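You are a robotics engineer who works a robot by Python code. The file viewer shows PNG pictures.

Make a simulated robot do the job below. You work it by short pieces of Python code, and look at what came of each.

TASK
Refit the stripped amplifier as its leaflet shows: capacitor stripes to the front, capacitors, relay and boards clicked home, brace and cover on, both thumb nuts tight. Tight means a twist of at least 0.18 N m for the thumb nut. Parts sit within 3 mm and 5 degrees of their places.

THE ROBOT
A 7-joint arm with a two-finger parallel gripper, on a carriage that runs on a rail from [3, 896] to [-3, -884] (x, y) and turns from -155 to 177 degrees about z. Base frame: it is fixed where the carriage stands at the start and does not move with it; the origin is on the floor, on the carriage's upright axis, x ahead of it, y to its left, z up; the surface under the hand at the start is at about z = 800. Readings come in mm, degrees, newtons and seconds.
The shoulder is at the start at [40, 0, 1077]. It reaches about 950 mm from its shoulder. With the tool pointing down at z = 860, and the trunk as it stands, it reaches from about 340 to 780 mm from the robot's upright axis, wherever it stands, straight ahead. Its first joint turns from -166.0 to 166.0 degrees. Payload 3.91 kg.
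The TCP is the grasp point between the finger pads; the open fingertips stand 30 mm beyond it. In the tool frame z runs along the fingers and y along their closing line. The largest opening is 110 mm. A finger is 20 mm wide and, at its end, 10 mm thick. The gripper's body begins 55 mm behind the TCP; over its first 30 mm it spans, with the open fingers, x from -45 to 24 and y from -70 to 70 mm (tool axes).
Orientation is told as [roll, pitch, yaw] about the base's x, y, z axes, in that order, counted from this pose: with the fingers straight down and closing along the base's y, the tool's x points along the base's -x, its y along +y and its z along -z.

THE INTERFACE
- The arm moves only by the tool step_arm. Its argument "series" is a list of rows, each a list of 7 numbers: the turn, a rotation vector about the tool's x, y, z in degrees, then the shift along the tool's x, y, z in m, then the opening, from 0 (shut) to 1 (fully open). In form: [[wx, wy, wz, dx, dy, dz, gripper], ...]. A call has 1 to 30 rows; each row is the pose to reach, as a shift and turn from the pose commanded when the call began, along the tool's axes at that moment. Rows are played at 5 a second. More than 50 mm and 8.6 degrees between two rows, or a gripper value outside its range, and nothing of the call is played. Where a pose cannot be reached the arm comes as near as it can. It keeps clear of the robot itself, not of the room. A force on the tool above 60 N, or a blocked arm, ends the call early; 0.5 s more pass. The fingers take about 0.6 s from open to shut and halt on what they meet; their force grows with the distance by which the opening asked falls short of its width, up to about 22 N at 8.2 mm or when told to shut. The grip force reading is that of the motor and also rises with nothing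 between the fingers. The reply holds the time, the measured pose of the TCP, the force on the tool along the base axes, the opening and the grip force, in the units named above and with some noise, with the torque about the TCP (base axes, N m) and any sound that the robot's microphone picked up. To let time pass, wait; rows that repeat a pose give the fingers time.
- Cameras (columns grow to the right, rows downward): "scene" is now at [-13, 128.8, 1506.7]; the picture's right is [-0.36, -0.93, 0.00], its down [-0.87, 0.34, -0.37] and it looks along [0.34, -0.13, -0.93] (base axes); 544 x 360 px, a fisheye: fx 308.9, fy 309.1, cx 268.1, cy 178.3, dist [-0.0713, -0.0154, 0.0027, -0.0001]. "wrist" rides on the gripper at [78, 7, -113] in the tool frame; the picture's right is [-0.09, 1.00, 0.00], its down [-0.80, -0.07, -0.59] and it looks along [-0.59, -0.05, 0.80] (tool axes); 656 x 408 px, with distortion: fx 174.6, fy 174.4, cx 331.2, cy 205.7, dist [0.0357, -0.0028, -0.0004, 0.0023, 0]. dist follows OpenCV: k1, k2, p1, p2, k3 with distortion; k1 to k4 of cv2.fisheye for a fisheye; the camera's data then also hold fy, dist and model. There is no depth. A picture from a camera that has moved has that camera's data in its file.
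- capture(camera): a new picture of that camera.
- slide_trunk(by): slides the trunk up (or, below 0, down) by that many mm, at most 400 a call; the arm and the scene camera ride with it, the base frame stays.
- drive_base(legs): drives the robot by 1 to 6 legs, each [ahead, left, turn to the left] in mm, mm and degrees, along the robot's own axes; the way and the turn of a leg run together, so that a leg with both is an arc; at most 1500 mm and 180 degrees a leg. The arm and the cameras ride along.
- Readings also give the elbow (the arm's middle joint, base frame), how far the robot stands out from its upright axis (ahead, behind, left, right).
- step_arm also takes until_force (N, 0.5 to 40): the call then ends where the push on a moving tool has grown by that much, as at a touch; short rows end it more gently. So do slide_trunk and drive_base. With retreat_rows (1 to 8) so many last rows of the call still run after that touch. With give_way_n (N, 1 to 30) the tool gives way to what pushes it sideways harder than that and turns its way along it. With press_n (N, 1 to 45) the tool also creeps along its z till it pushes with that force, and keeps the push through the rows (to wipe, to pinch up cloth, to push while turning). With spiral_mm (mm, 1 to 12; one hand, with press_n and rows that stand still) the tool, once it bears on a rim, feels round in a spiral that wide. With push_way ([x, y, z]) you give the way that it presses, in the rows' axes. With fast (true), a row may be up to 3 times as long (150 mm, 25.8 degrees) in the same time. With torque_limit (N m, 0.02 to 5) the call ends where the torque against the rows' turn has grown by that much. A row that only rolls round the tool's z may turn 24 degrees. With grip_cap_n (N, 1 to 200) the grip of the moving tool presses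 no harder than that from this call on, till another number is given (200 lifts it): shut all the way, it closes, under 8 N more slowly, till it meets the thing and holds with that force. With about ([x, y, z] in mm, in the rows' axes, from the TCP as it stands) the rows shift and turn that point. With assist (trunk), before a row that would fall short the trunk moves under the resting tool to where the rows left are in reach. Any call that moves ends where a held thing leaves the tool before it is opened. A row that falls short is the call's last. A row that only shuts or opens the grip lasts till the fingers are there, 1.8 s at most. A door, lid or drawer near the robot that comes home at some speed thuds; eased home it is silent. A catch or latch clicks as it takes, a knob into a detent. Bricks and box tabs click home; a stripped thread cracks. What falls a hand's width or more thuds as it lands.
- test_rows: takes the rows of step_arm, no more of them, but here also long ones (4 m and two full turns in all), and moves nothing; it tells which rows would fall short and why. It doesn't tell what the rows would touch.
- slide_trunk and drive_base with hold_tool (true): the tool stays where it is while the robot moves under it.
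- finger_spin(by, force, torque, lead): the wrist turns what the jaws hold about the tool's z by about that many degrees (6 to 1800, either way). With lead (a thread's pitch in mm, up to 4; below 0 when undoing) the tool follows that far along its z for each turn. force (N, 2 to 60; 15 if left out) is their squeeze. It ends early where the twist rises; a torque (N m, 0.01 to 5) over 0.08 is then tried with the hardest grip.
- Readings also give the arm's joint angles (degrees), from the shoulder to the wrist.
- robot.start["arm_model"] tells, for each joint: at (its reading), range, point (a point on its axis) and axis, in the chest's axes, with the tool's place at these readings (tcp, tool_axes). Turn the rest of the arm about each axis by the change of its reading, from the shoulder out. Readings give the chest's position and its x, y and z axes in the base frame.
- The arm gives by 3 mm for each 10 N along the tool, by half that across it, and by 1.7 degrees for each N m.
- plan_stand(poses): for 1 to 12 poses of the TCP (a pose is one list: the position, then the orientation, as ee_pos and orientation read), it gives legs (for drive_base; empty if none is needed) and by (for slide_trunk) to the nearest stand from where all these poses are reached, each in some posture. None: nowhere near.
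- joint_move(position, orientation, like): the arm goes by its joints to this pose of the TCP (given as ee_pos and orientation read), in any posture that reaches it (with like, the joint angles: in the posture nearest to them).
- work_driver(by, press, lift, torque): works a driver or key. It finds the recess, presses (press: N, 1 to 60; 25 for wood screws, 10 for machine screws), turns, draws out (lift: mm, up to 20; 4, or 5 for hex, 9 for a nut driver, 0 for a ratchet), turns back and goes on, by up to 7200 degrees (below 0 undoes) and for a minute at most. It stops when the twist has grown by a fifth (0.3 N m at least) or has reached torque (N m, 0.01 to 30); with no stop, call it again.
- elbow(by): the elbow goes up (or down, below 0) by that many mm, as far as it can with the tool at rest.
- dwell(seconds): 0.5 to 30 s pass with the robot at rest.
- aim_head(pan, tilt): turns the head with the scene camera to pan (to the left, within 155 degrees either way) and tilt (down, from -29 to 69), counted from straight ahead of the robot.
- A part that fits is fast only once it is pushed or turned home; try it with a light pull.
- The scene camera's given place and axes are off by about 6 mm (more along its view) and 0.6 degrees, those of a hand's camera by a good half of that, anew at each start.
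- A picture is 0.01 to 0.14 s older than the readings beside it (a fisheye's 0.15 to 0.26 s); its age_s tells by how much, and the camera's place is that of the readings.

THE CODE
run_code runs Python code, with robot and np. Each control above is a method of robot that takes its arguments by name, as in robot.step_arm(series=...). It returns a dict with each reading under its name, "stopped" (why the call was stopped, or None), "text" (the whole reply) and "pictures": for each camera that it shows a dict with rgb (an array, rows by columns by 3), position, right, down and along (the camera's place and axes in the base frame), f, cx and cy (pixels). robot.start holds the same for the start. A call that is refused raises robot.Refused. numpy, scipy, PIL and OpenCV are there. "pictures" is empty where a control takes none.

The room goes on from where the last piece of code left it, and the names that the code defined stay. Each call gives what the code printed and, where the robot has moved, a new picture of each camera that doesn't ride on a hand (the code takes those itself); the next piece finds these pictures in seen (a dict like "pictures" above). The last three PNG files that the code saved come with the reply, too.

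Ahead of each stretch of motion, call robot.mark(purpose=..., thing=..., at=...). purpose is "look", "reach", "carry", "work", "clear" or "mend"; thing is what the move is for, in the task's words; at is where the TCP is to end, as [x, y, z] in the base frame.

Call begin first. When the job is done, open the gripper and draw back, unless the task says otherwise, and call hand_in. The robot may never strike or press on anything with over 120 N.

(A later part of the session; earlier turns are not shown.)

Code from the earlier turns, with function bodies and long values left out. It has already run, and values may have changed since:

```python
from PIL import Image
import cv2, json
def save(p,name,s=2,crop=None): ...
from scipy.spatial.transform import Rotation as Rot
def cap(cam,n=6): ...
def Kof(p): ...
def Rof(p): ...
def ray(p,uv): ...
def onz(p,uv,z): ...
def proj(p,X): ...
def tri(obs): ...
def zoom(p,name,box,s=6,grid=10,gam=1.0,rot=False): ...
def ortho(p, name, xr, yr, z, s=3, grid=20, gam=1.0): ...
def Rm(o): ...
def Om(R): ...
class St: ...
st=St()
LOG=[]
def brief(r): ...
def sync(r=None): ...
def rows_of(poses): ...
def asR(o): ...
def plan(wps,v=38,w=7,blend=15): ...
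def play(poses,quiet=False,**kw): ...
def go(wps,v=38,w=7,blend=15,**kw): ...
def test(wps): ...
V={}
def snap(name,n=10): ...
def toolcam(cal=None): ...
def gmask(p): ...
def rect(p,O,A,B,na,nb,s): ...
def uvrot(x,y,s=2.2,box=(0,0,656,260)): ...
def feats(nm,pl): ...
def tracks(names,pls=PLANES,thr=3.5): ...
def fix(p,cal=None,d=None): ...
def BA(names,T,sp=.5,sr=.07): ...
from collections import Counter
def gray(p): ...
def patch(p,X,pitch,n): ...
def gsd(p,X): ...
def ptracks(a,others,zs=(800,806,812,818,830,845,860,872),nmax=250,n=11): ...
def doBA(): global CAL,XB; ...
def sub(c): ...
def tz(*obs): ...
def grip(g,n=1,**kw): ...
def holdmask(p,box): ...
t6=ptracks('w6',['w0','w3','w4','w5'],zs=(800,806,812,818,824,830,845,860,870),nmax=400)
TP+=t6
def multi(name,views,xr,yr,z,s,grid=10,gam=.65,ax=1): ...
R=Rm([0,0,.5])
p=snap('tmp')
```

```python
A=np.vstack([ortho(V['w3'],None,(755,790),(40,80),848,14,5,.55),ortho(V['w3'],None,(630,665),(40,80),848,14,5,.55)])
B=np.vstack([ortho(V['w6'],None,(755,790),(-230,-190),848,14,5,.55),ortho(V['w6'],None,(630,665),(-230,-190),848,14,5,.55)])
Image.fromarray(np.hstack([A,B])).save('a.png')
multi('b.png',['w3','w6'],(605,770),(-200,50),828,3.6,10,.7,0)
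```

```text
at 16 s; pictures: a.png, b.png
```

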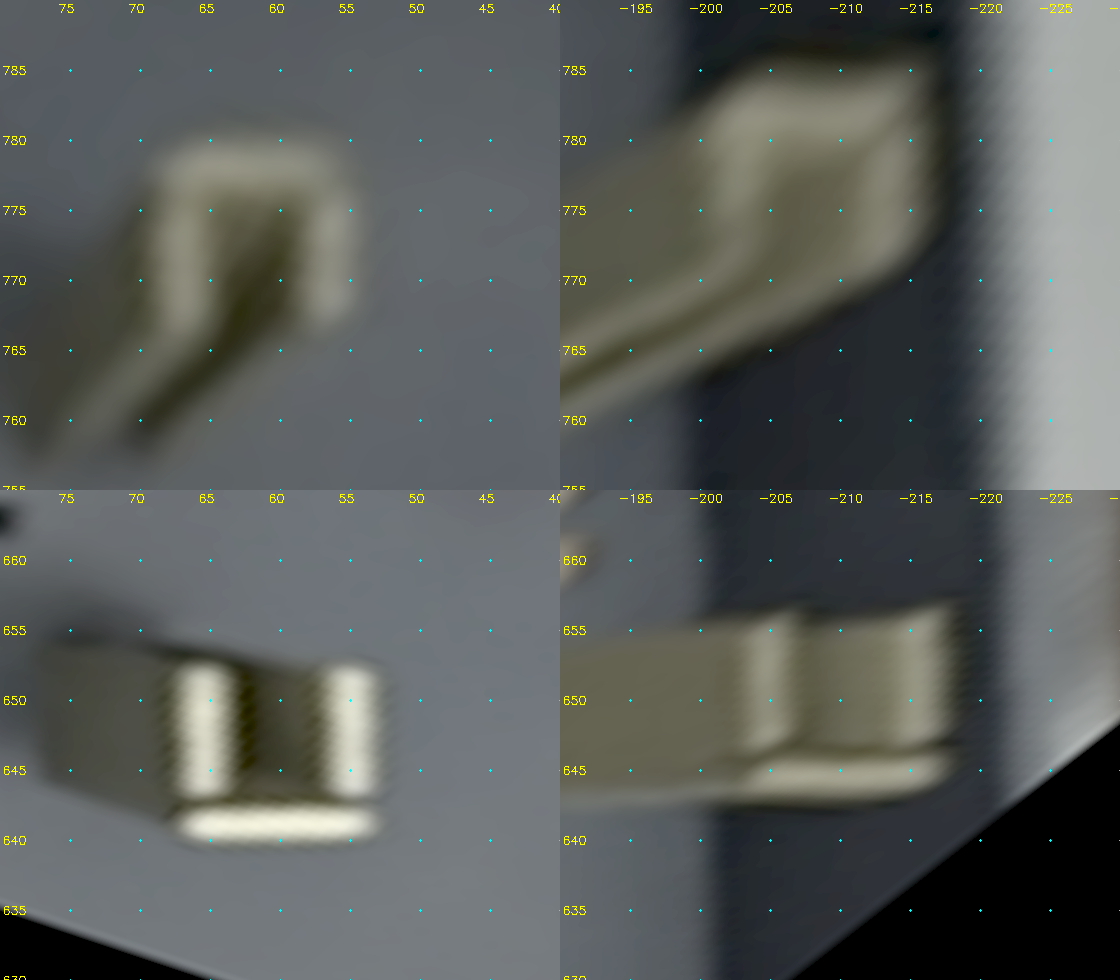

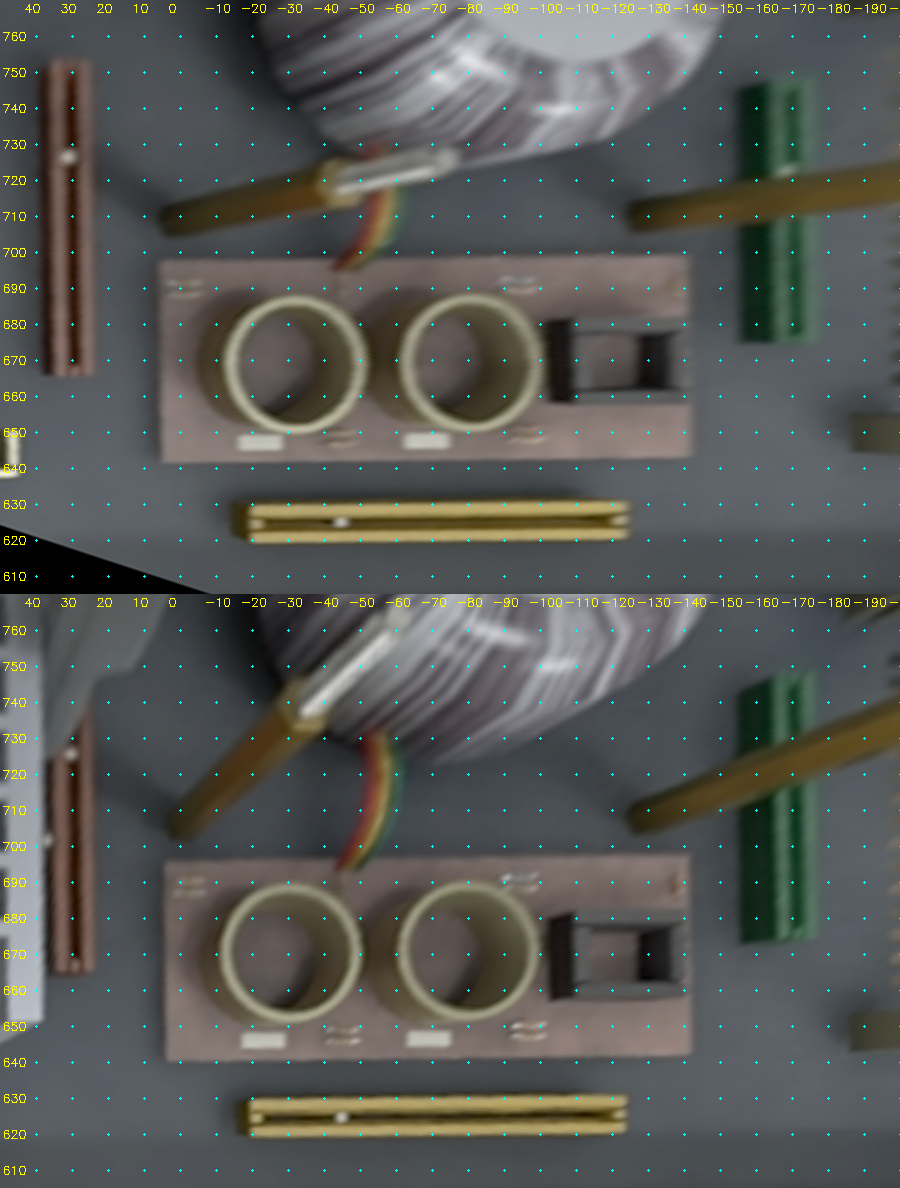

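```python
import re
def play(poses,quiet=False,**kw):
    while poses:
        k=len(poses); k=int(np.ceil(k/np.ceil(k/30)))
        while k>1 and max(np.degrees(Rot.from_matrix(st.R.T@x[1]).magnitude()) for x in poses[:k])>172: k-=1
        ch,poses=poses[:k],poses[k:]
        r=robot.step_arm(series=rows_of(ch),**kw); st.r=r; LOG.append({k:v for k,v in r.items() if k!='pictures'})
        st.g=ch[-1][2]
        if r['stopped']:
            m=re.search(r'row (\d+)',r['stopped'])
            if m and "row's line" in r['stopped']:
                i=int(m.group(1))-1; a=np.array(ch[i-1][0]) if i else st.p; b=np.array(ch[i][0]); Ra=ch[i-1][1] if i else st.R
                if np.linalg.norm(b-a)>.01 and np.allclose(Ra,ch[i][1],atol=1e-3):
                    d=(b-a)/np.linalg.norm(b-a); st.p=a+d*((np.array(r['ee_pos'])-a)@d); st.R=ch[i][1]
                else: sync(r)
            else: sync(r)
            break
        elif any(x in kw for x in('press_n','give_way_n')): sync(r)
        else: st.p=np.array(ch[-1][0],float); st.R=ch[-1][1]
    if not quiet: brief(r)
    return r
def brief(r):
    print('t',r['t'],'cmd',st.p.round(1),'pos',r['ee_pos'],'ori',r['orientation'],'F',r['ft_force'],'T',r['torque'],'open',r['opening'],'gf',r['gripper_force'])
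    known=('t:','ee_pos','orientation','ft_force','torque:','opening','gripper_force','elbow','trunk travel','robot x','stands out','chest','head pan')
    for l in r['text'].split('\n'):
        if not l.startswith(known): print('   ',l)
def tmp(n=10):
    p=snap('tmp',n);V.pop('tmp');return p
def line(xy,zs,R=None,g=None): return [(np.array([xy[0],xy[1],z],float),st.R if R is None else asR(R),st.g if g is None else g) for z in zs]
st.p=np.array([709.3,76.3,908.8]);st.R=Rm([0,0,.5])
r=play(line((711.3,76.3),(908.5,906,902,897,892,887,883,880,877,875)),until_force=7)
p=tmp();zoom(p,'a.png',(180,20,480,240),4,0,rot=True,gam=.7)
```

```text
t 18.7 cmd [711.3  76.3 875. ] pos [710.3, 74.5, 874.4] ori [0.0, 0.2, 0.5] F [-4.6, 0.0, -0.9] T [-0.02, 0.06, -0.07] open 34.4 gf 22.3
    joint angles: [-5.1, 60.0, 2.5, 61.2, -2.5, 59.0, 7.2]
    joints allow a turn about the tool's z of: [190.0, -200.0]
at 19 s; pictures: scene, a.png
```

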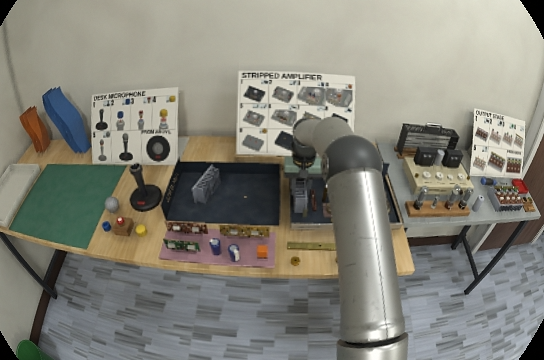

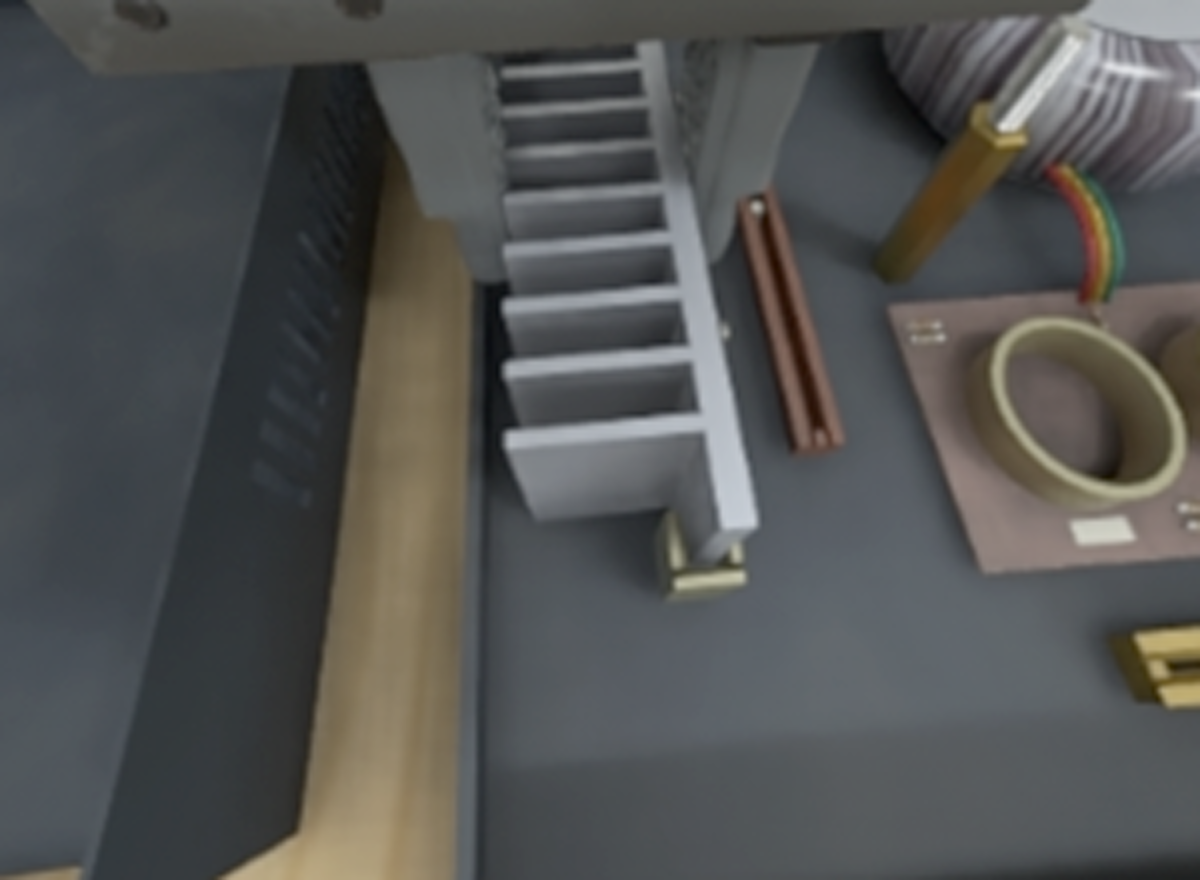

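```python
r=play(line((710.4,76.3),(873,871,869,867,865)),until_force=8)
p=snap('w7');holdmask(p,((-60,68),(-22,20),(-8,66)));zoom(p,'a.png',(0,0,656,260),2.2,0,rot=True,gam=.7)
```

```text
t 19.9 cmd [710.4  76.3 874.4] pos [710.2, 74.5, 874.4] ori [0.0, 0.1, 0.6] F [0.7, -0.6, -3.4] T [0.03, 0.0, -0.01] open 34.4 gf 22.3
    joint angles: [-5.1, 59.8, 2.6, 61.4, -2.5, 58.9, 7.0]
    joints allow a turn about the tool's z of: [190.0, -200.0]
    stopped in row 3: the force on the tool changed by as much as was asked; the commanded pose now lies on the row's line, as far along as the tool got
at 20 s; pictures: scene, a.png
```

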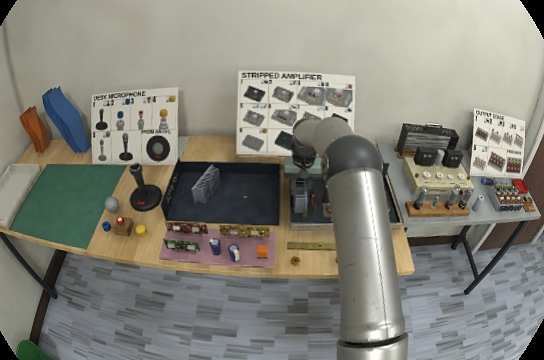

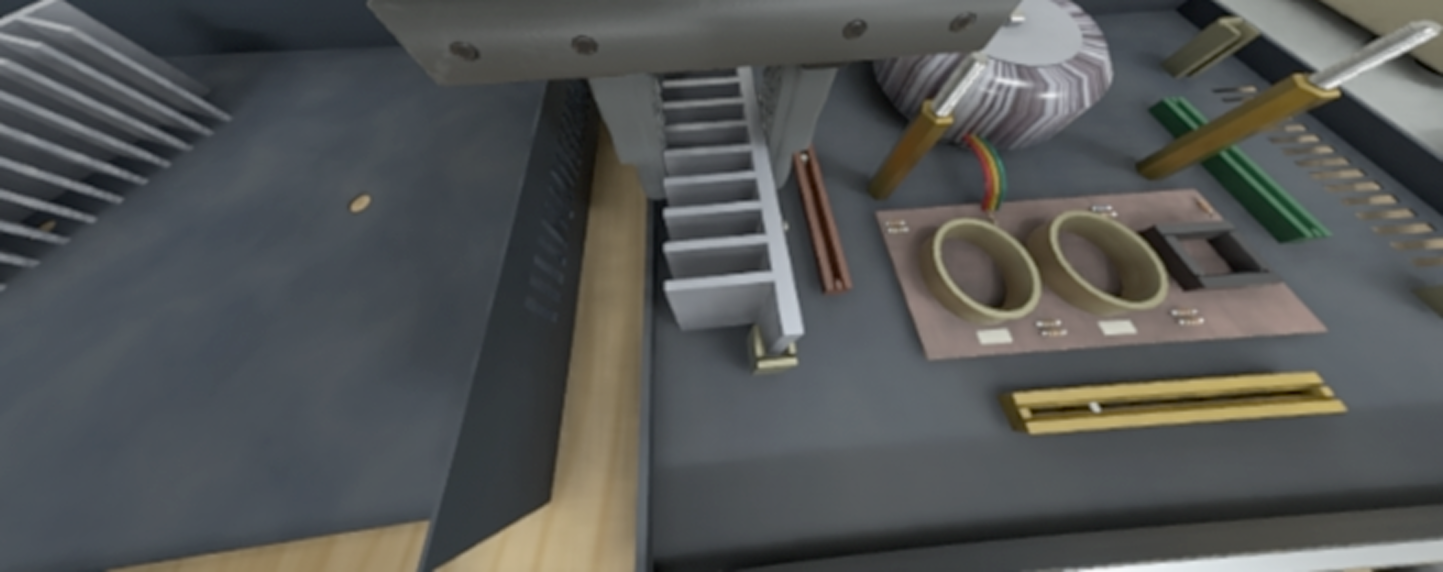

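```python
robot.mark(purpose="clear", thing="heat sink", at=[712,85,950])
grip(56,quiet=True)
go([([710.4,76.3,925],None,None),([714,90,950],[0,0,-4],None)],v=32)
multi('a.png',['w4','w5'],(670,830),(330,440),869.5,6,10,.8)
print(st.r['text'])
```

```text
t 21.7 cmd [714.  90. 950.] pos [711.7, 91.0, 949.9] ori [0.1, -0.1, -3.9] F [-0.3, -0.6, -0.2] T [0.0, 0.0, -0.01] open 56.5 gf 0.1
    joint angles: [-6.8, 55.1, 1.7, 58.3, -1.4, 66.5, 12.3]
    joints allow a turn about the tool's z of: [180.0, -200.0]
t: 21.7
ee_pos: [711.7, 91.0, 949.9]
orientation: [0.1, -0.1, -3.9]
ft_force: [-0.3, -0.6, -0.2]
torque: [0.0, 0.0, -0.01]
opening: 56.5
gripper_force: 0.1
joint angles: [-6.8, 55.1, 1.7, 58.3, -1.4, 66.5, 12.3]
elbow: [370.9, 38.9, 1263.1]
joints allow a turn about the tool's z of: [180.0, -200.0]
trunk travel left (down, up): [-522.0, 68.0]
robot x, y, heading: [-2.7, -2.6, -0.1]
stands out: [759.0, 209.0, 1106.0, 1095.0]
chest position: [-0.3, 0.1, 1076.7]
chest axes: [[1.0, 0.0, 0.0], [0.0, 1.0, 0.0], [0.0, 0.0, 1.0]]
head pan, tilt: [2.1, 41.9]
at 22 s; pictures: scene, a.png
```

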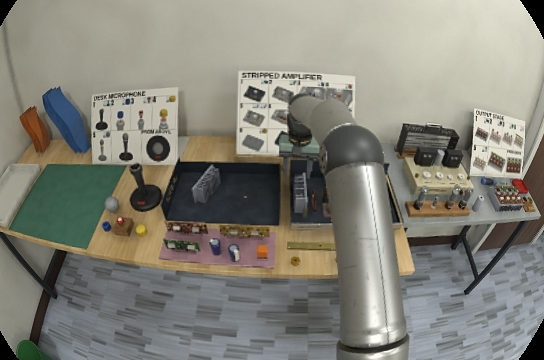

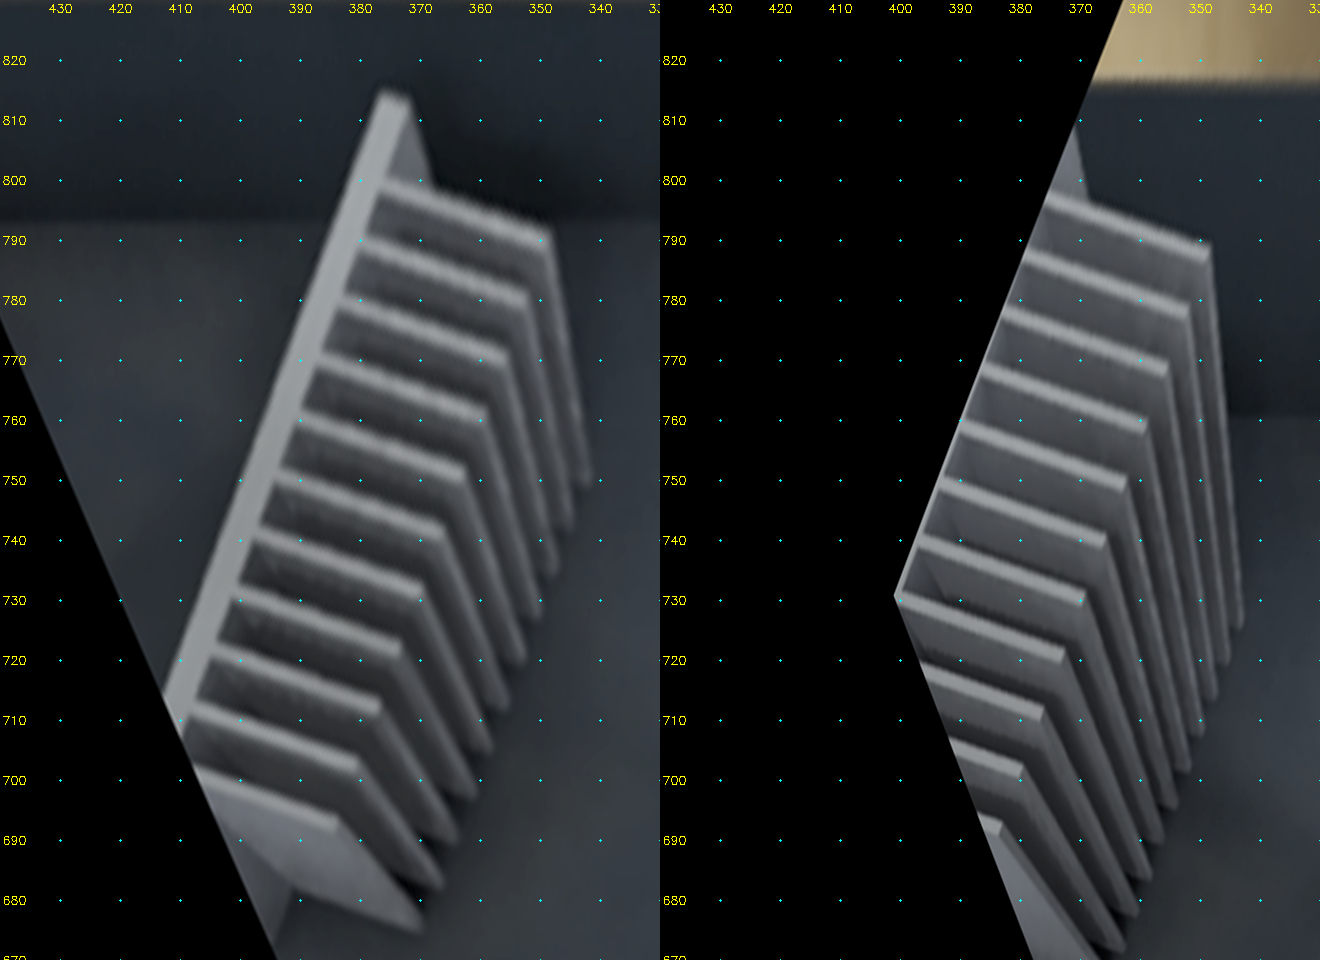

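```python
def drive(left,turn=0,**kw):
    c0=np.array(st.r['chest position']);A0=np.array(st.r['chest axes']).T
    r=robot.drive_base(legs=[[0,left,turn]],**kw); st.r=r
    c1=np.array(r['chest position']);A1=np.array(r['chest axes']).T
    if kw.get('hold_tool'): sync(r)
    else:
        Q=Rot.from_matrix(A1@A0.T).as_matrix(); st.p=c1+Q@(st.p-c0); st.R=Q@st.R
    brief(r); print(r['robot x, y, heading'],c1,r['chest axes']); return r
robot.mark(purpose="reach", thing="second heat sink", at=[748,382,865])
drive(260)
go([([748.5,382.5,918],[0,0,-19.9],58)])
p=snap('w8');zoom(p,'a.png',(0,0,656,260),2.2,0,rot=True,gam=.7)
multi('b.png',['w8'],(670,830),(330,440),869.5,6,10,.8);print(p['t'])
```

```text
t 23.8 cmd [714.2 358.5 950.6] pos [713.6, 358.7, 949.9] ori [0.2, 0.1, -3.7] F [0.0, 0.2, -0.5] T [0.0, -0.02, 0.03] open 56.5 gf 0.0
    joint angles: [-6.8, 55.1, 1.7, 58.3, -1.4, 66.5, 12.2]
[2.2, 268.7, 0.2] [   0.3  265.8 1077.3] [[1.0, 0.0039, 0.0], [-0.0039, 1.0, 0.0], [0.0, 0.0, 1.0]]
t 25.1 cmd [748.5 382.5 918. ] pos [747.6, 381.7, 915.7] ori [0.1, -0.1, -20.0] F [0.1, -0.1, 0.6] T [-0.03, -0.04, -0.02] open 56.5 gf 0.0
    joint angles: [-9.6, 65.7, -1.4, 42.6, 1.4, 71.5, 28.7]
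    joints allow a turn about the tool's z of: [150.0, -210.0]
[748.06 381.62 915.71]
at 25 s; pictures: scene, a.png, b.png
```

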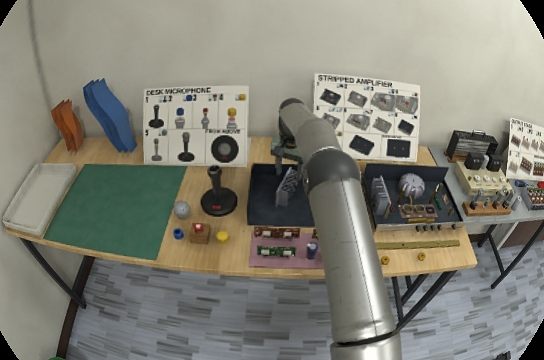

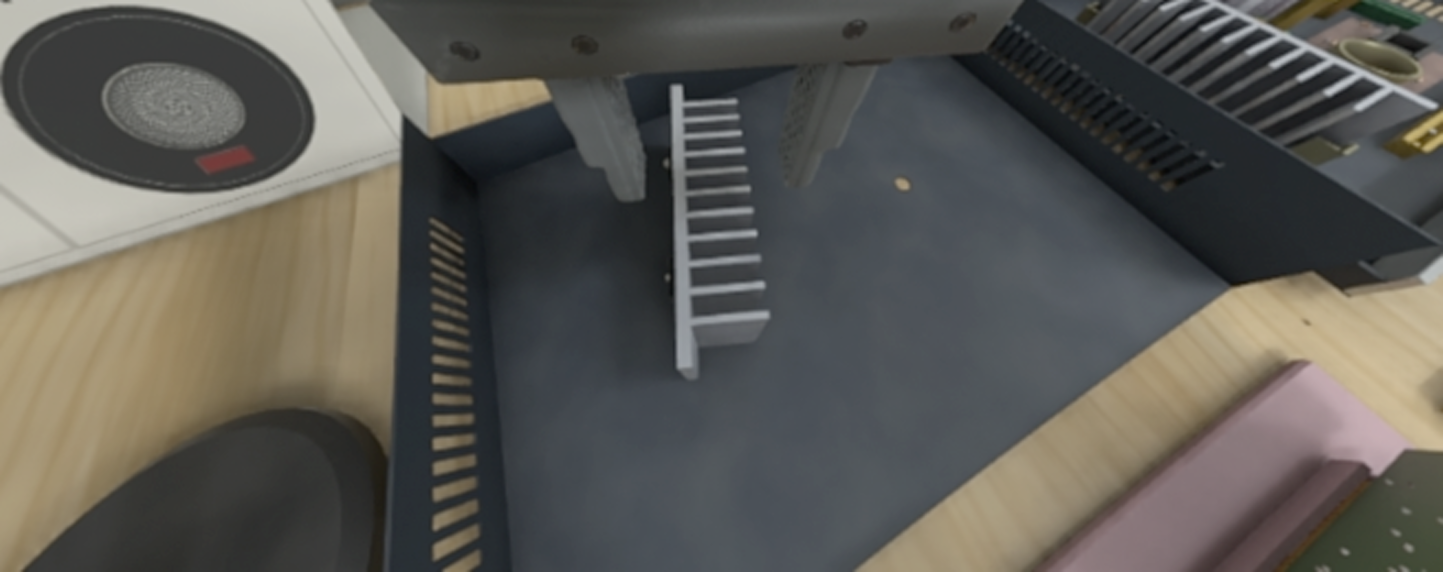

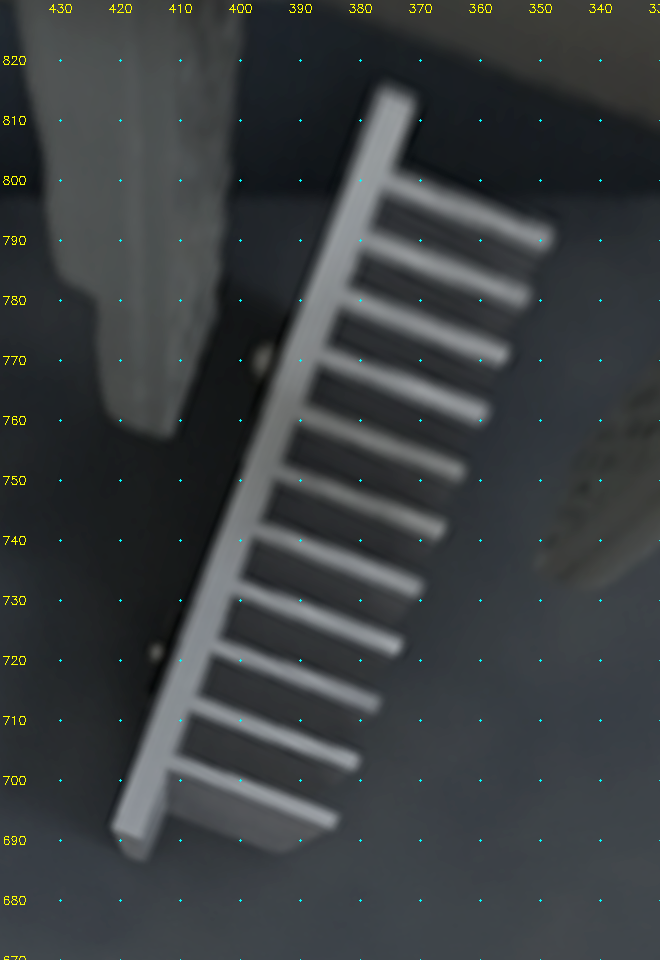

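```python
go([([748.6,383.3,866],[0,0,-20.0],None)],v=28,quiet=True)
grip(0)
if 32<st.r['opening']<37:
    zg=st.r['ee_pos'][2]
    robot.mark(purpose="carry", thing="second heat sink", at=[713,-224,874])
    go([([747,382,935],[0,0,-18],None),([725,365,992],[0,0,-8],None)],v=32,blend=25)
    drive(-285)
    p=snap('w9');holdmask(p,((-60,68),(-22,22),(-8,66)))
    go([([715,-195,992],[0,0,0],None),([713.8,-224.3,968],[0,0,.6],None),([713.8,-224.3,918],None,None)],v=34,blend=25)
    p=snap('w10');holdmask(p,((-60,68),(-22,22),(-8,66)));zoom(p,'a.png',(0,0,656,260),2.2,0,rot=True,gam=.7)
    multi('b.png',[p,p,p],(625,665),(-230,-190),[847,p['t'][2]-zg+801.5,p['t'][2]-zg+870],11,5,.55);print(p['t'])
```

```text
t 27.8 cmd [748.6 383.3 866. ] pos [747.7, 385.5, 864.3] ori [0.0, -0.2, -19.9] F [-0.1, 0.8, 0.1] T [0.08, 0.17, 0.0] open 34.5 gf 22.0
    mean force: [-0.37, -0.15, 0.3]
    joint angles: [-9.8, 69.8, -1.4, 42.8, 1.5, 67.3, 28.9]
    joints allow a turn about the tool's z of: [150.0, -210.0]
t 29.4 cmd [725. 365. 992.] pos [723.0, 365.1, 991.4] ori [0.0, 0.1, -7.9] F [0.0, 0.3, -2.6] T [-0.02, 0.02, -0.01] open 34.5 gf 21.7
    joint angles: [-7.8, 55.1, 0.5, 51.7, -0.5, 73.4, 16.4]
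    joints allow a turn about the tool's z of: [170.0, -200.0]
t 31.7 cmd [723.6  81.7 991.3] pos [721.5, 82.4, 990.2] ori [0.0, 0.0, -8.1] F [-1.1, 0.5, -2.7] T [-0.02, -0.02, -0.01] open 34.5 gf 21.9
    joint angles: [-7.8, 55.2, 0.5, 51.5, -0.5, 73.4, 16.4]
[-2.0, -15.7, -0.1] [   0.7  -15.3 1076.8] [[1.0, 0.0022, -0.0001], [-0.0022, 1.0, 0.0], [0.0001, 0.0, 1.0]]
t 35.3 cmd [ 713.8 -224.3  918. ] pos [712.9, -222.5, 917.1] ori [-0.2, 0.3, 0.4] F [-0.2, 0.3, -2.0] T [0.02, 0.0, 0.02] open 34.5 gf 22.3
    joint angles: [17.5, 63.0, 1.2, 47.8, -1.4, 69.4, -16.8]
    joints allow a turn about the tool's z of: [200.0, -170.0]
[ 713.8  -222.81  917.43]
at 35 s; pictures: scene, a.png, b.png
```

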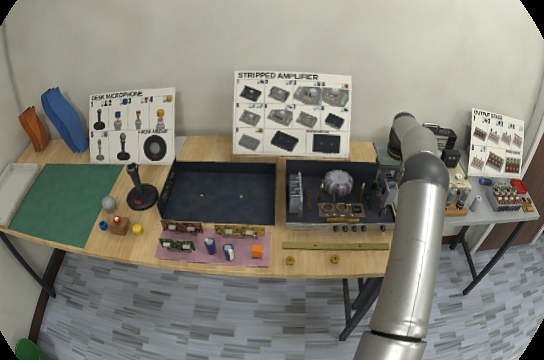

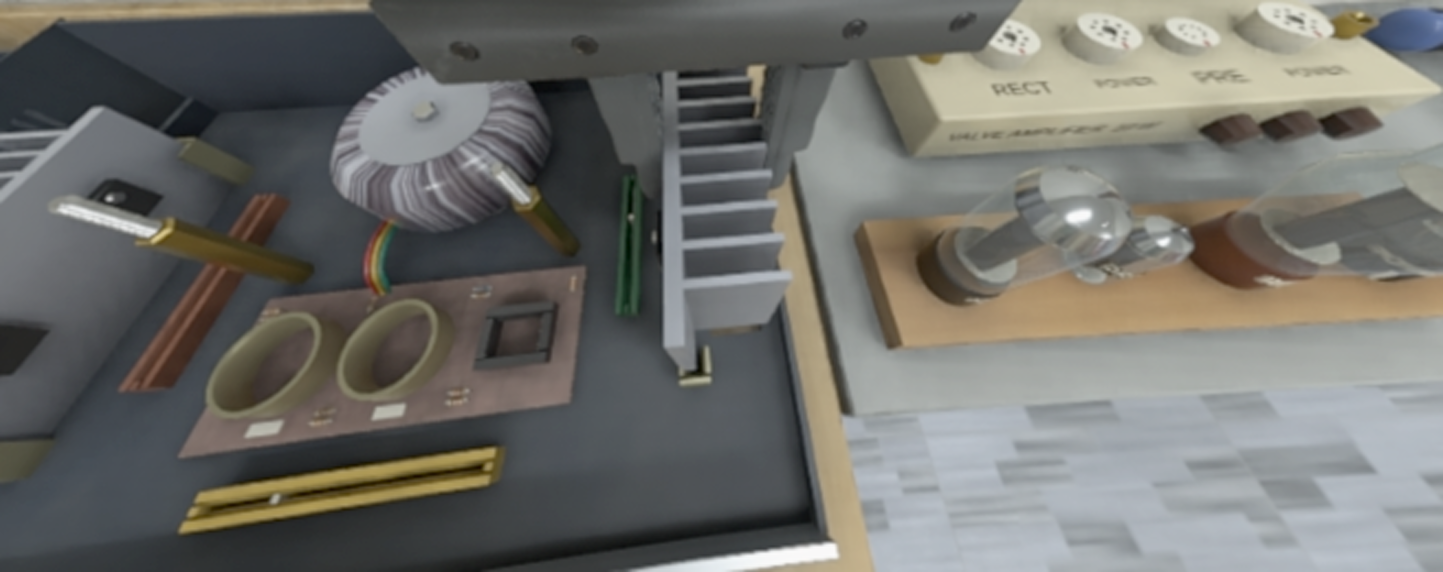

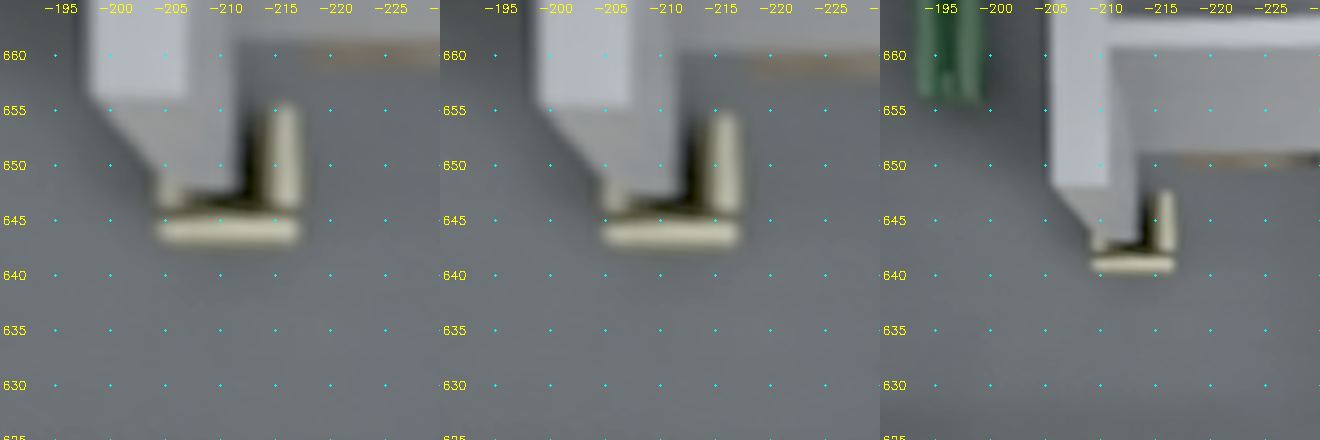

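```python
r=play(line((713.8,-226.4),(915,911,907,902,897,892,887,882,878,875,872,870),R=[0,0,.7]),until_force=7)
p=snap('w11');holdmask(p,((-60,68),(-22,22),(-8,66)));zoom(p,'a.png',(0,0,656,260),2.2,0,rot=True,gam=.7)
```

```text
t 38.0 cmd [ 713.8 -226.4  876.8] pos [712.5, -225.5, 876.8] ori [-0.2, -0.1, 0.5] F [3.3, -0.1, -3.5] T [-0.07, -0.2, 0.03] open 34.5 gf 22.3
    joint angles: [17.9, 65.4, 1.3, 49.6, -1.3, 64.8, -17.2]
    joints allow a turn about the tool's z of: [210.0, -170.0]
    stopped in row 11: the force on the tool changed by as much as was asked; the commanded pose now lies on the row's line, as far along as the tool got
at 38 s; pictures: scene, a.png
```

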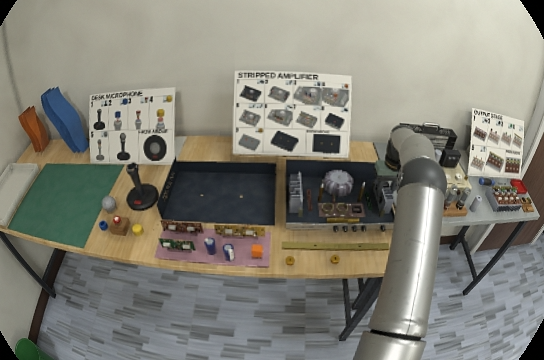

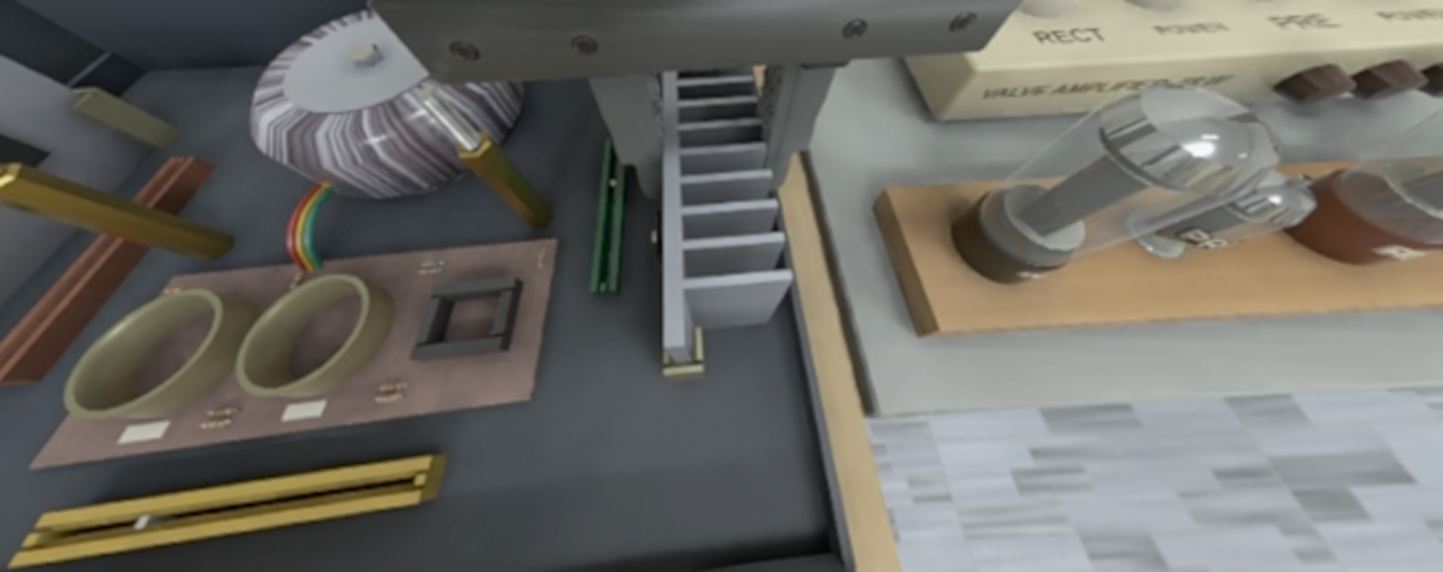

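```python
robot.mark(purpose="clear", thing="second heat sink", at=[700,-215,965])
play(line((714.3,-226.4),(875,))+line((714.3,-226.4),(875,),g=56),quiet=True)
go([([714.3,-226.4,930],None,None),([700,-215,965],None,None)],v=32)
p=snap('w12');zoom(p,'a.png',(0,0,656,260),2.2,0,rot=True,gam=.7)
import time;t0=time.time()
ZS=(800,806,811,816,821,826,832,845,860,870,880)
t=ptracks('w10',['w3','w6','w9','w11','w12'],zs=ZS,nmax=300)+ptracks('w9',['w0','w3','w4','w6','w7','w8','w12'],zs=ZS,nmax=300)
print(Counter(tuple(sorted(a for a,_ in x[2])) for x in t).most_common(25),time.time()-t0)
TP+=t;doBA();print(time.time()-t0)
```

```text
t 40.8 cmd [ 700. -215.  965.] pos [694.9, -213.3, 967.8] ori [-0.2, -0.2, 0.5] F [0.4, -0.1, -0.5] T [0.02, 0.01, 0.01] open 56.3 gf 0.0
    joint angles: [17.5, 55.2, 1.3, 54.9, -1.2, 69.7, -16.7]
    joints allow a turn about the tool's z of: [210.0, -170.0]
[(('w10', 'w11', 'w12'), 34), (('w10', 'w12'), 28), (('w3', 'w6', 'w7', 'w9'), 20), (('w3', 'w6', 'w9'), 18), (('w10', 'w11'), 14), (('w3', 'w9'), 12), (('w6', 'w9'), 11), (('w12', 'w3', 'w6', 'w7', 'w9'), 7), (('w10', 'w11', 'w12', 'w3', 'w6', 'w9'), 6), (('w0', 'w9'), 5), (('w10', 'w11', 'w12', 'w9'), 3), (('w12', 'w9'), 3), (('w6', 'w7', 'w9'), 3), (('w10', 'w11', 'w12', 'w6'), 2), (('w10', 'w12', 'w9'), 1), (('w10', 'w12', 'w6'), 1), (('w10', 'w12', 'w3', 'w6', 'w9'), 1), (('w10', 'w11', 'w12', 'w3', 'w9'), 1), (('w3', 'w6', 'w7', 'w8', 'w9'), 1), (('w0', 'w12', 'w9'), 1), (('w3', 'w4', 'w6', 'w7', 'w8', 'w9'), 1), (('w3', 'w8', 'w9'), 1), (('w0', 'w12', 'w3', 'w6', 'w7', 'w9'), 1)] 7.031484842300415
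rms 0.16953057054139087 cal [-0.37 -0.62 -1.71 -0.04  0.2  -0.12] sd [0.46 0.28 0.64 0.09 0.06 0.06]
w7 33 [-0.23  0.96  0.2   0.02 -0.02 -0.  ] t [710.28  75.22 875.19] [0.12 0.07 0.6 ] read [710.2  74.5 874.4] cam [710.81  74.02 875.57]
w8 3 [ 0.29  0.11 -0.01  0.   -0.01  0.04] t [748.35 381.73 915.69] [  0.17  -0.11 -19.94] read [747.6 381.7 915.7] cam [748.52 381.54 915.72]
w9 96 [-0.58 -0.34  0.16 -0.03  0.06  0.01] t [721.68  82.34 989.87] [-0.06  0.08 -8.06] read [721.5  82.4 990.2] cam [723.02  82.95 989.23]
w10 91 [ 0.08  0.18  0.29 -0.    0.05  0.03] t [ 713.88 -222.63  917.72] [-0.25  0.34  0.43] read [ 712.9 -222.5  917.1] cam [ 714.7  -223.11  917.76]
w11 60 [-0.49 -0.01  0.    0.02 -0.01  0.06] t [ 712.3  -225.    877.01] [-0.13 -0.17  0.57] read [ 712.5 -225.5  876.8] cam [ 713.08 -224.49  877.22]
w12 89 [ 0.03 -0.07  0.45  0.02 -0.01  0.06] t [ 695.89 -213.47  969.04] [-0.12 -0.21  0.55] read [ 694.9 -213.3  967.8] cam [ 696.83 -213.51  969.38]
9.144924879074097
at 41 s; pictures: scene, a.png
```

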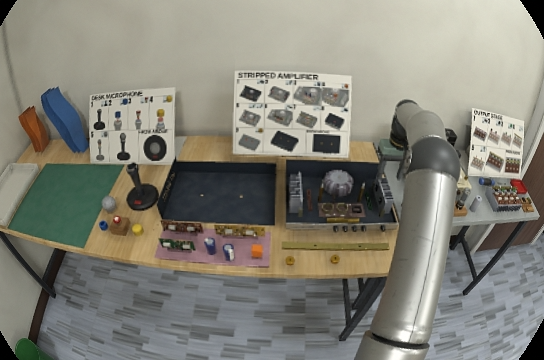

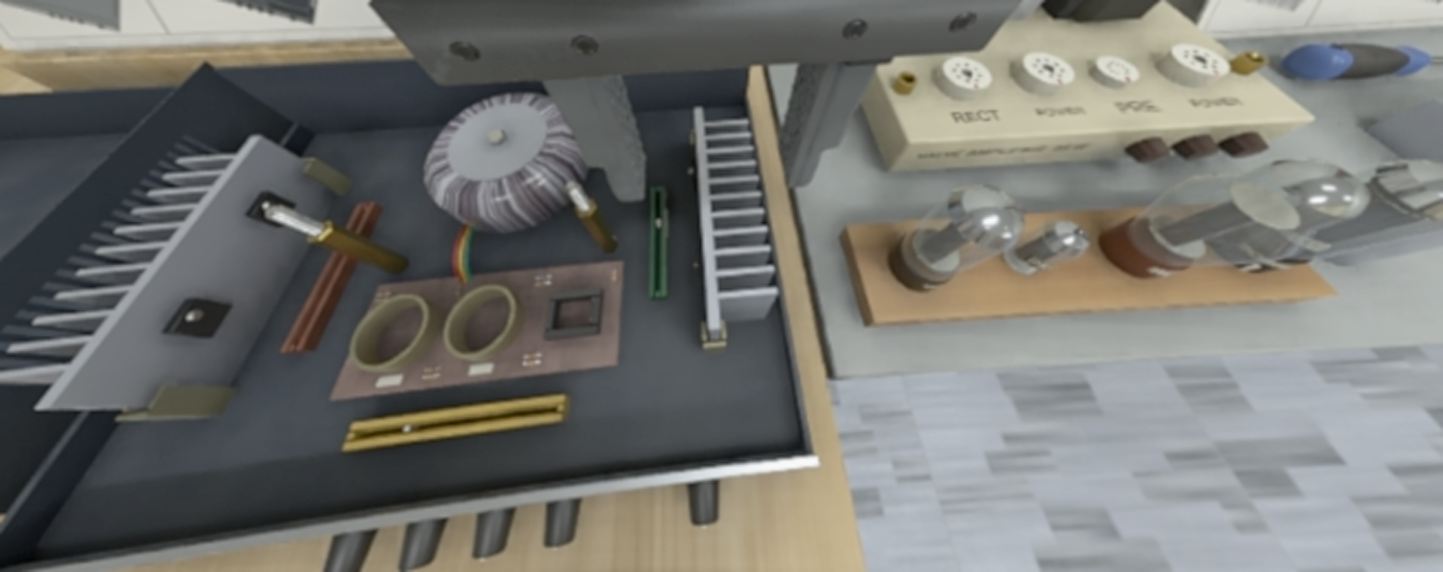

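```python
multi('a.png',['w7','w10'],(610,705),(-160,10),830,6.5,10,.7,0)
multi('b.png',['w0','w4','w5'],(450,580),(160,350),866,3.4,20,.8,0)
zoom(V['w9'],'c.png',(0,0,656,260),2.2,0,rot=True,gam=.7)
```

```text
at 41 s; pictures: a.png, b.png, c.png
```

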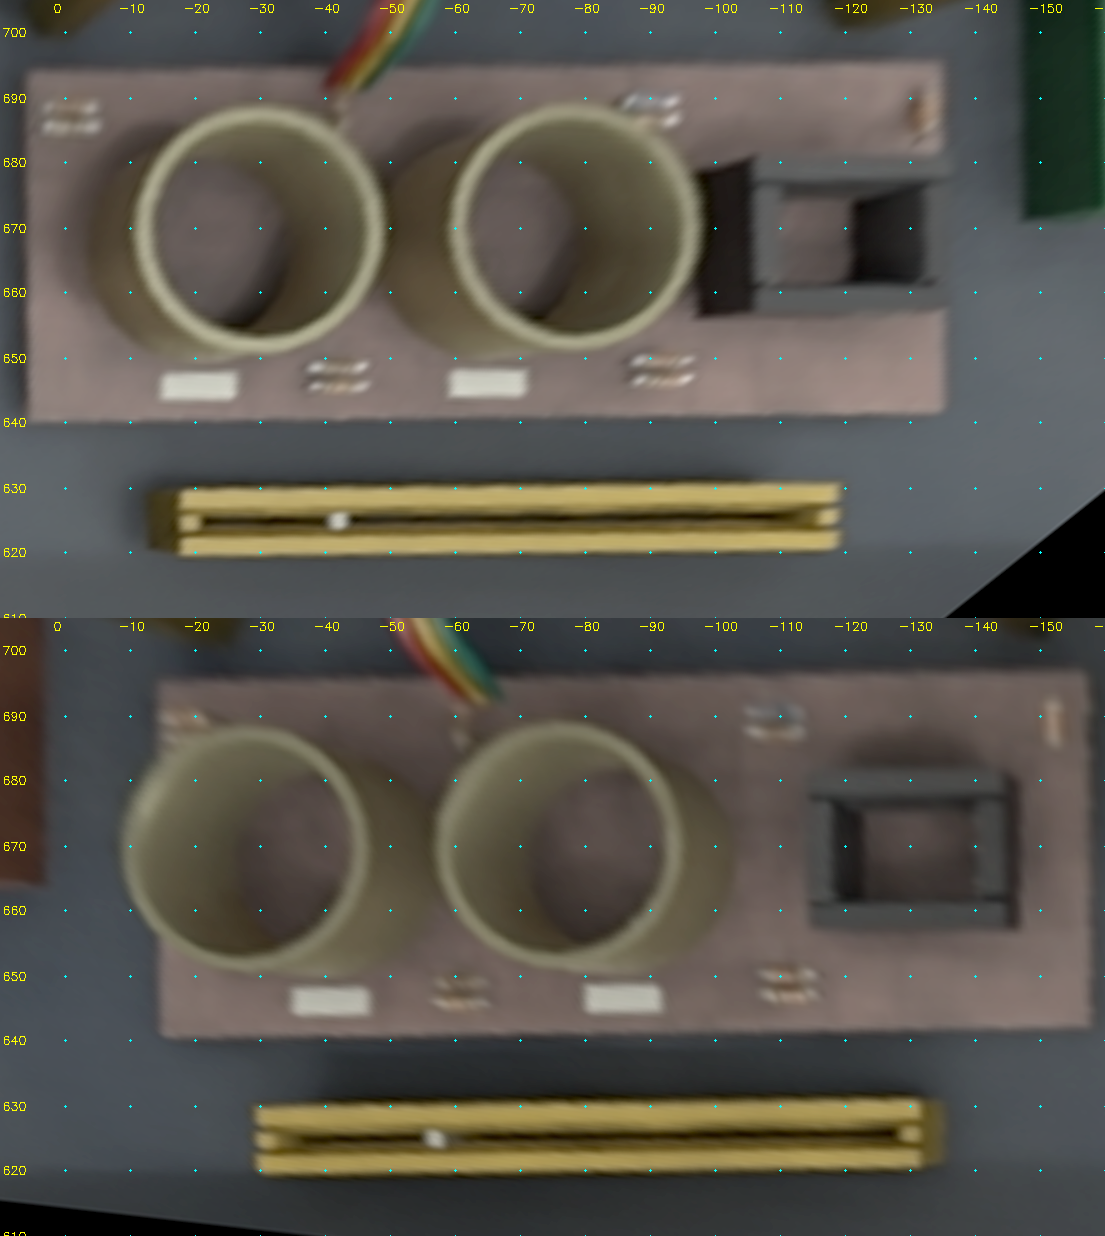

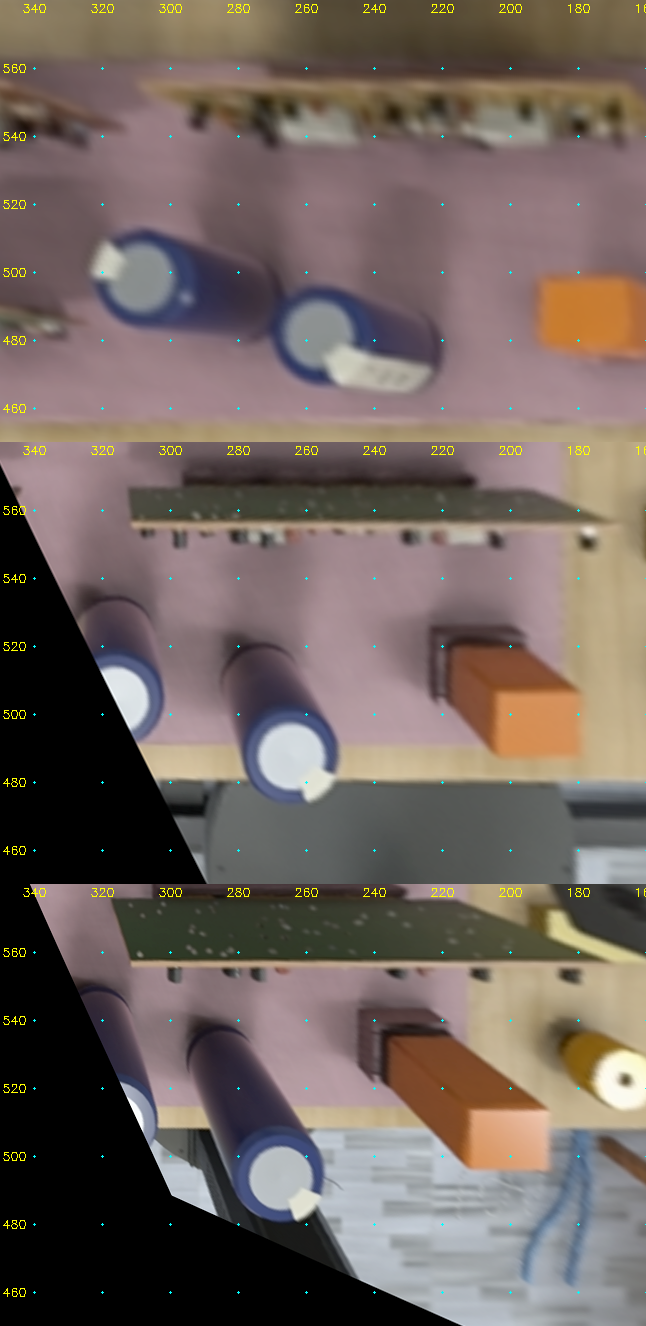

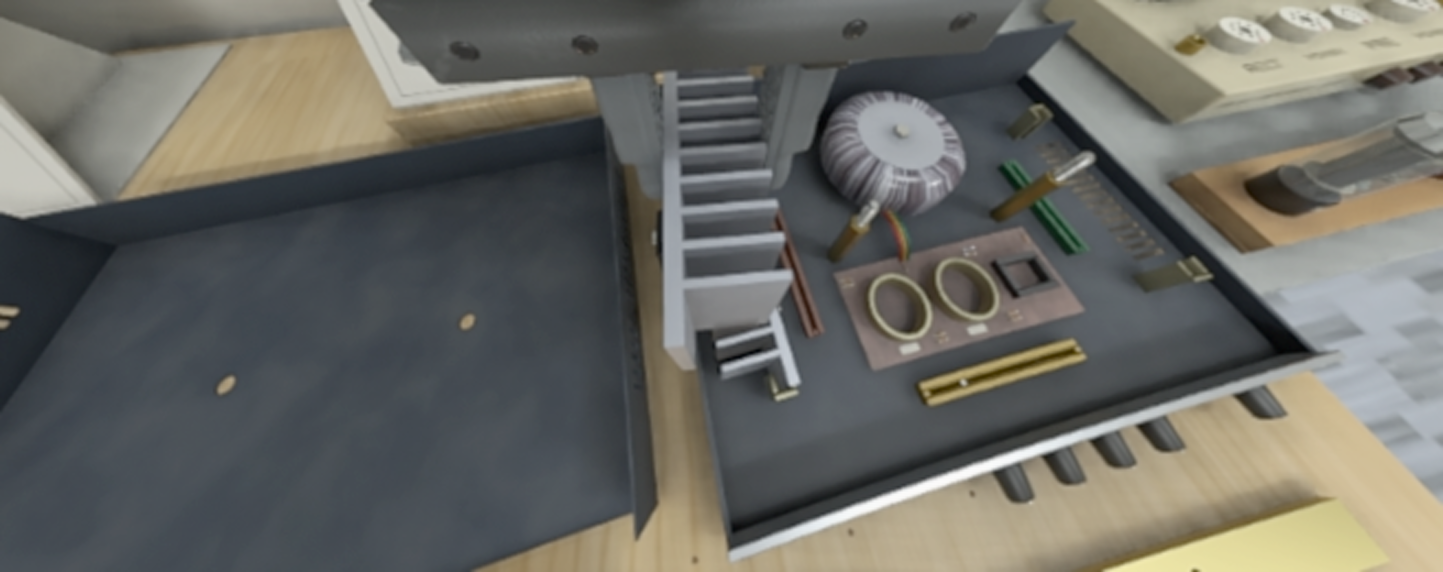

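```python
Z=830
for nm,a,b in [('clipL',(669.8,-30),(669.6,-27.8)),('clipR',(670.3,-78.5),(670.2,-76)),('relay',(669.2,-121),(669.7,-129.7)),('markL',(645.7,-20.6),(646.1,-41)),('markR',(646.2,-65.1),(646.7,-85.8)),('yelL',(624.6,-17.6),(624.6,-29.3)),('yelR',(625.5,-119),(625.6,-131.7)),('ykey',(624.9,-42),(624.8,-56.9))]:
    print(nm,tz(('w7',(*a,Z)),('w10',(*b,Z))))
Z=866
print('cap1',tz(('w0',(481.5,256,Z)),('w4',(487.7,264.5,Z)),('w5',(493.5,267.5,Z))))
print('cap1s',tz(('w0',(473,250,Z)),('w4',(479.3,256.3,Z)),('w5',(485.8,260.5,Z))))
print('cap2',tz(('w0',(498.5,308.5,Z)),('w4',(504,316.3,Z))))
print('relay',tz(('w0',(488,178,Z)),('w4',(497.5,192,Z)),('w5',(505,200.5,Z))))
```

```text
clipL (array([669.43, -29.05, 831.36]), [0.07, 0.07])
clipR (array([669.95, -77.03, 831.48]), [0.0, 0.0])
relay (array([ 670.46, -127.51,  824.86]), [0.11, 0.09])
markL (array([646.79, -29.23, 816.41]), [0.07, 0.07])
markR (array([647.36, -77.24, 816.72]), [0.01, 0.01])
yelL (array([624.19, -22.28, 822.4 ]), [0.07, 0.08])
yelR (array([ 625.18, -128.52,  822.39]), [0.02, 0.01])
ykey (array([624.35, -49.37, 820.43]), [0.2, 0.2])
cap1 (array([482.38, 261.95, 856.32]), [0.28, 0.63, 0.24])
cap1s (array([474.03, 254.44, 857.09]), [0.52, 0.59, 2.07])
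cap2 (array([499.68, 315.9 , 856.62]), [0.49, 1.12])
relay (array([489.78, 183.52, 851.38]), [0.16, 0.31, 0.15])
at 41 s; pictures: none, as the robot has not moved
```

```python
sync()
robot.mark(purpose="reach", thing="capacitor", at=[482.4,262,859])
go([([490,245,935],[0,0,22],50),([482.4,262,905],None,None)],v=40,blend=25)
p=snap('w13');zoom(p,'a.png',(0,0,656,260),2.2,0,rot=True,gam=.8)
multi('b.png',[p],(455,525),(160,340),856.5,7.5,5*2,.9);print(p['t'])
```

```text
t 44.4 cmd [482.4 262.  905. ] pos [482.8, 260.7, 903.4] ori [0.1, 0.4, 22.2] F [-0.1, -0.6, -0.3] T [0.01, 0.03, 0.01] open 50.5 gf 0.0
    joint angles: [-25.8, 37.5, 8.0, 101.8, -7.0, 41.5, 15.3]
    joints allow a turn about the tool's z of: [210.0, -230.0]
[482.95 261.1  903.9 ]
at 44 s; pictures: scene, a.png, b.png
```

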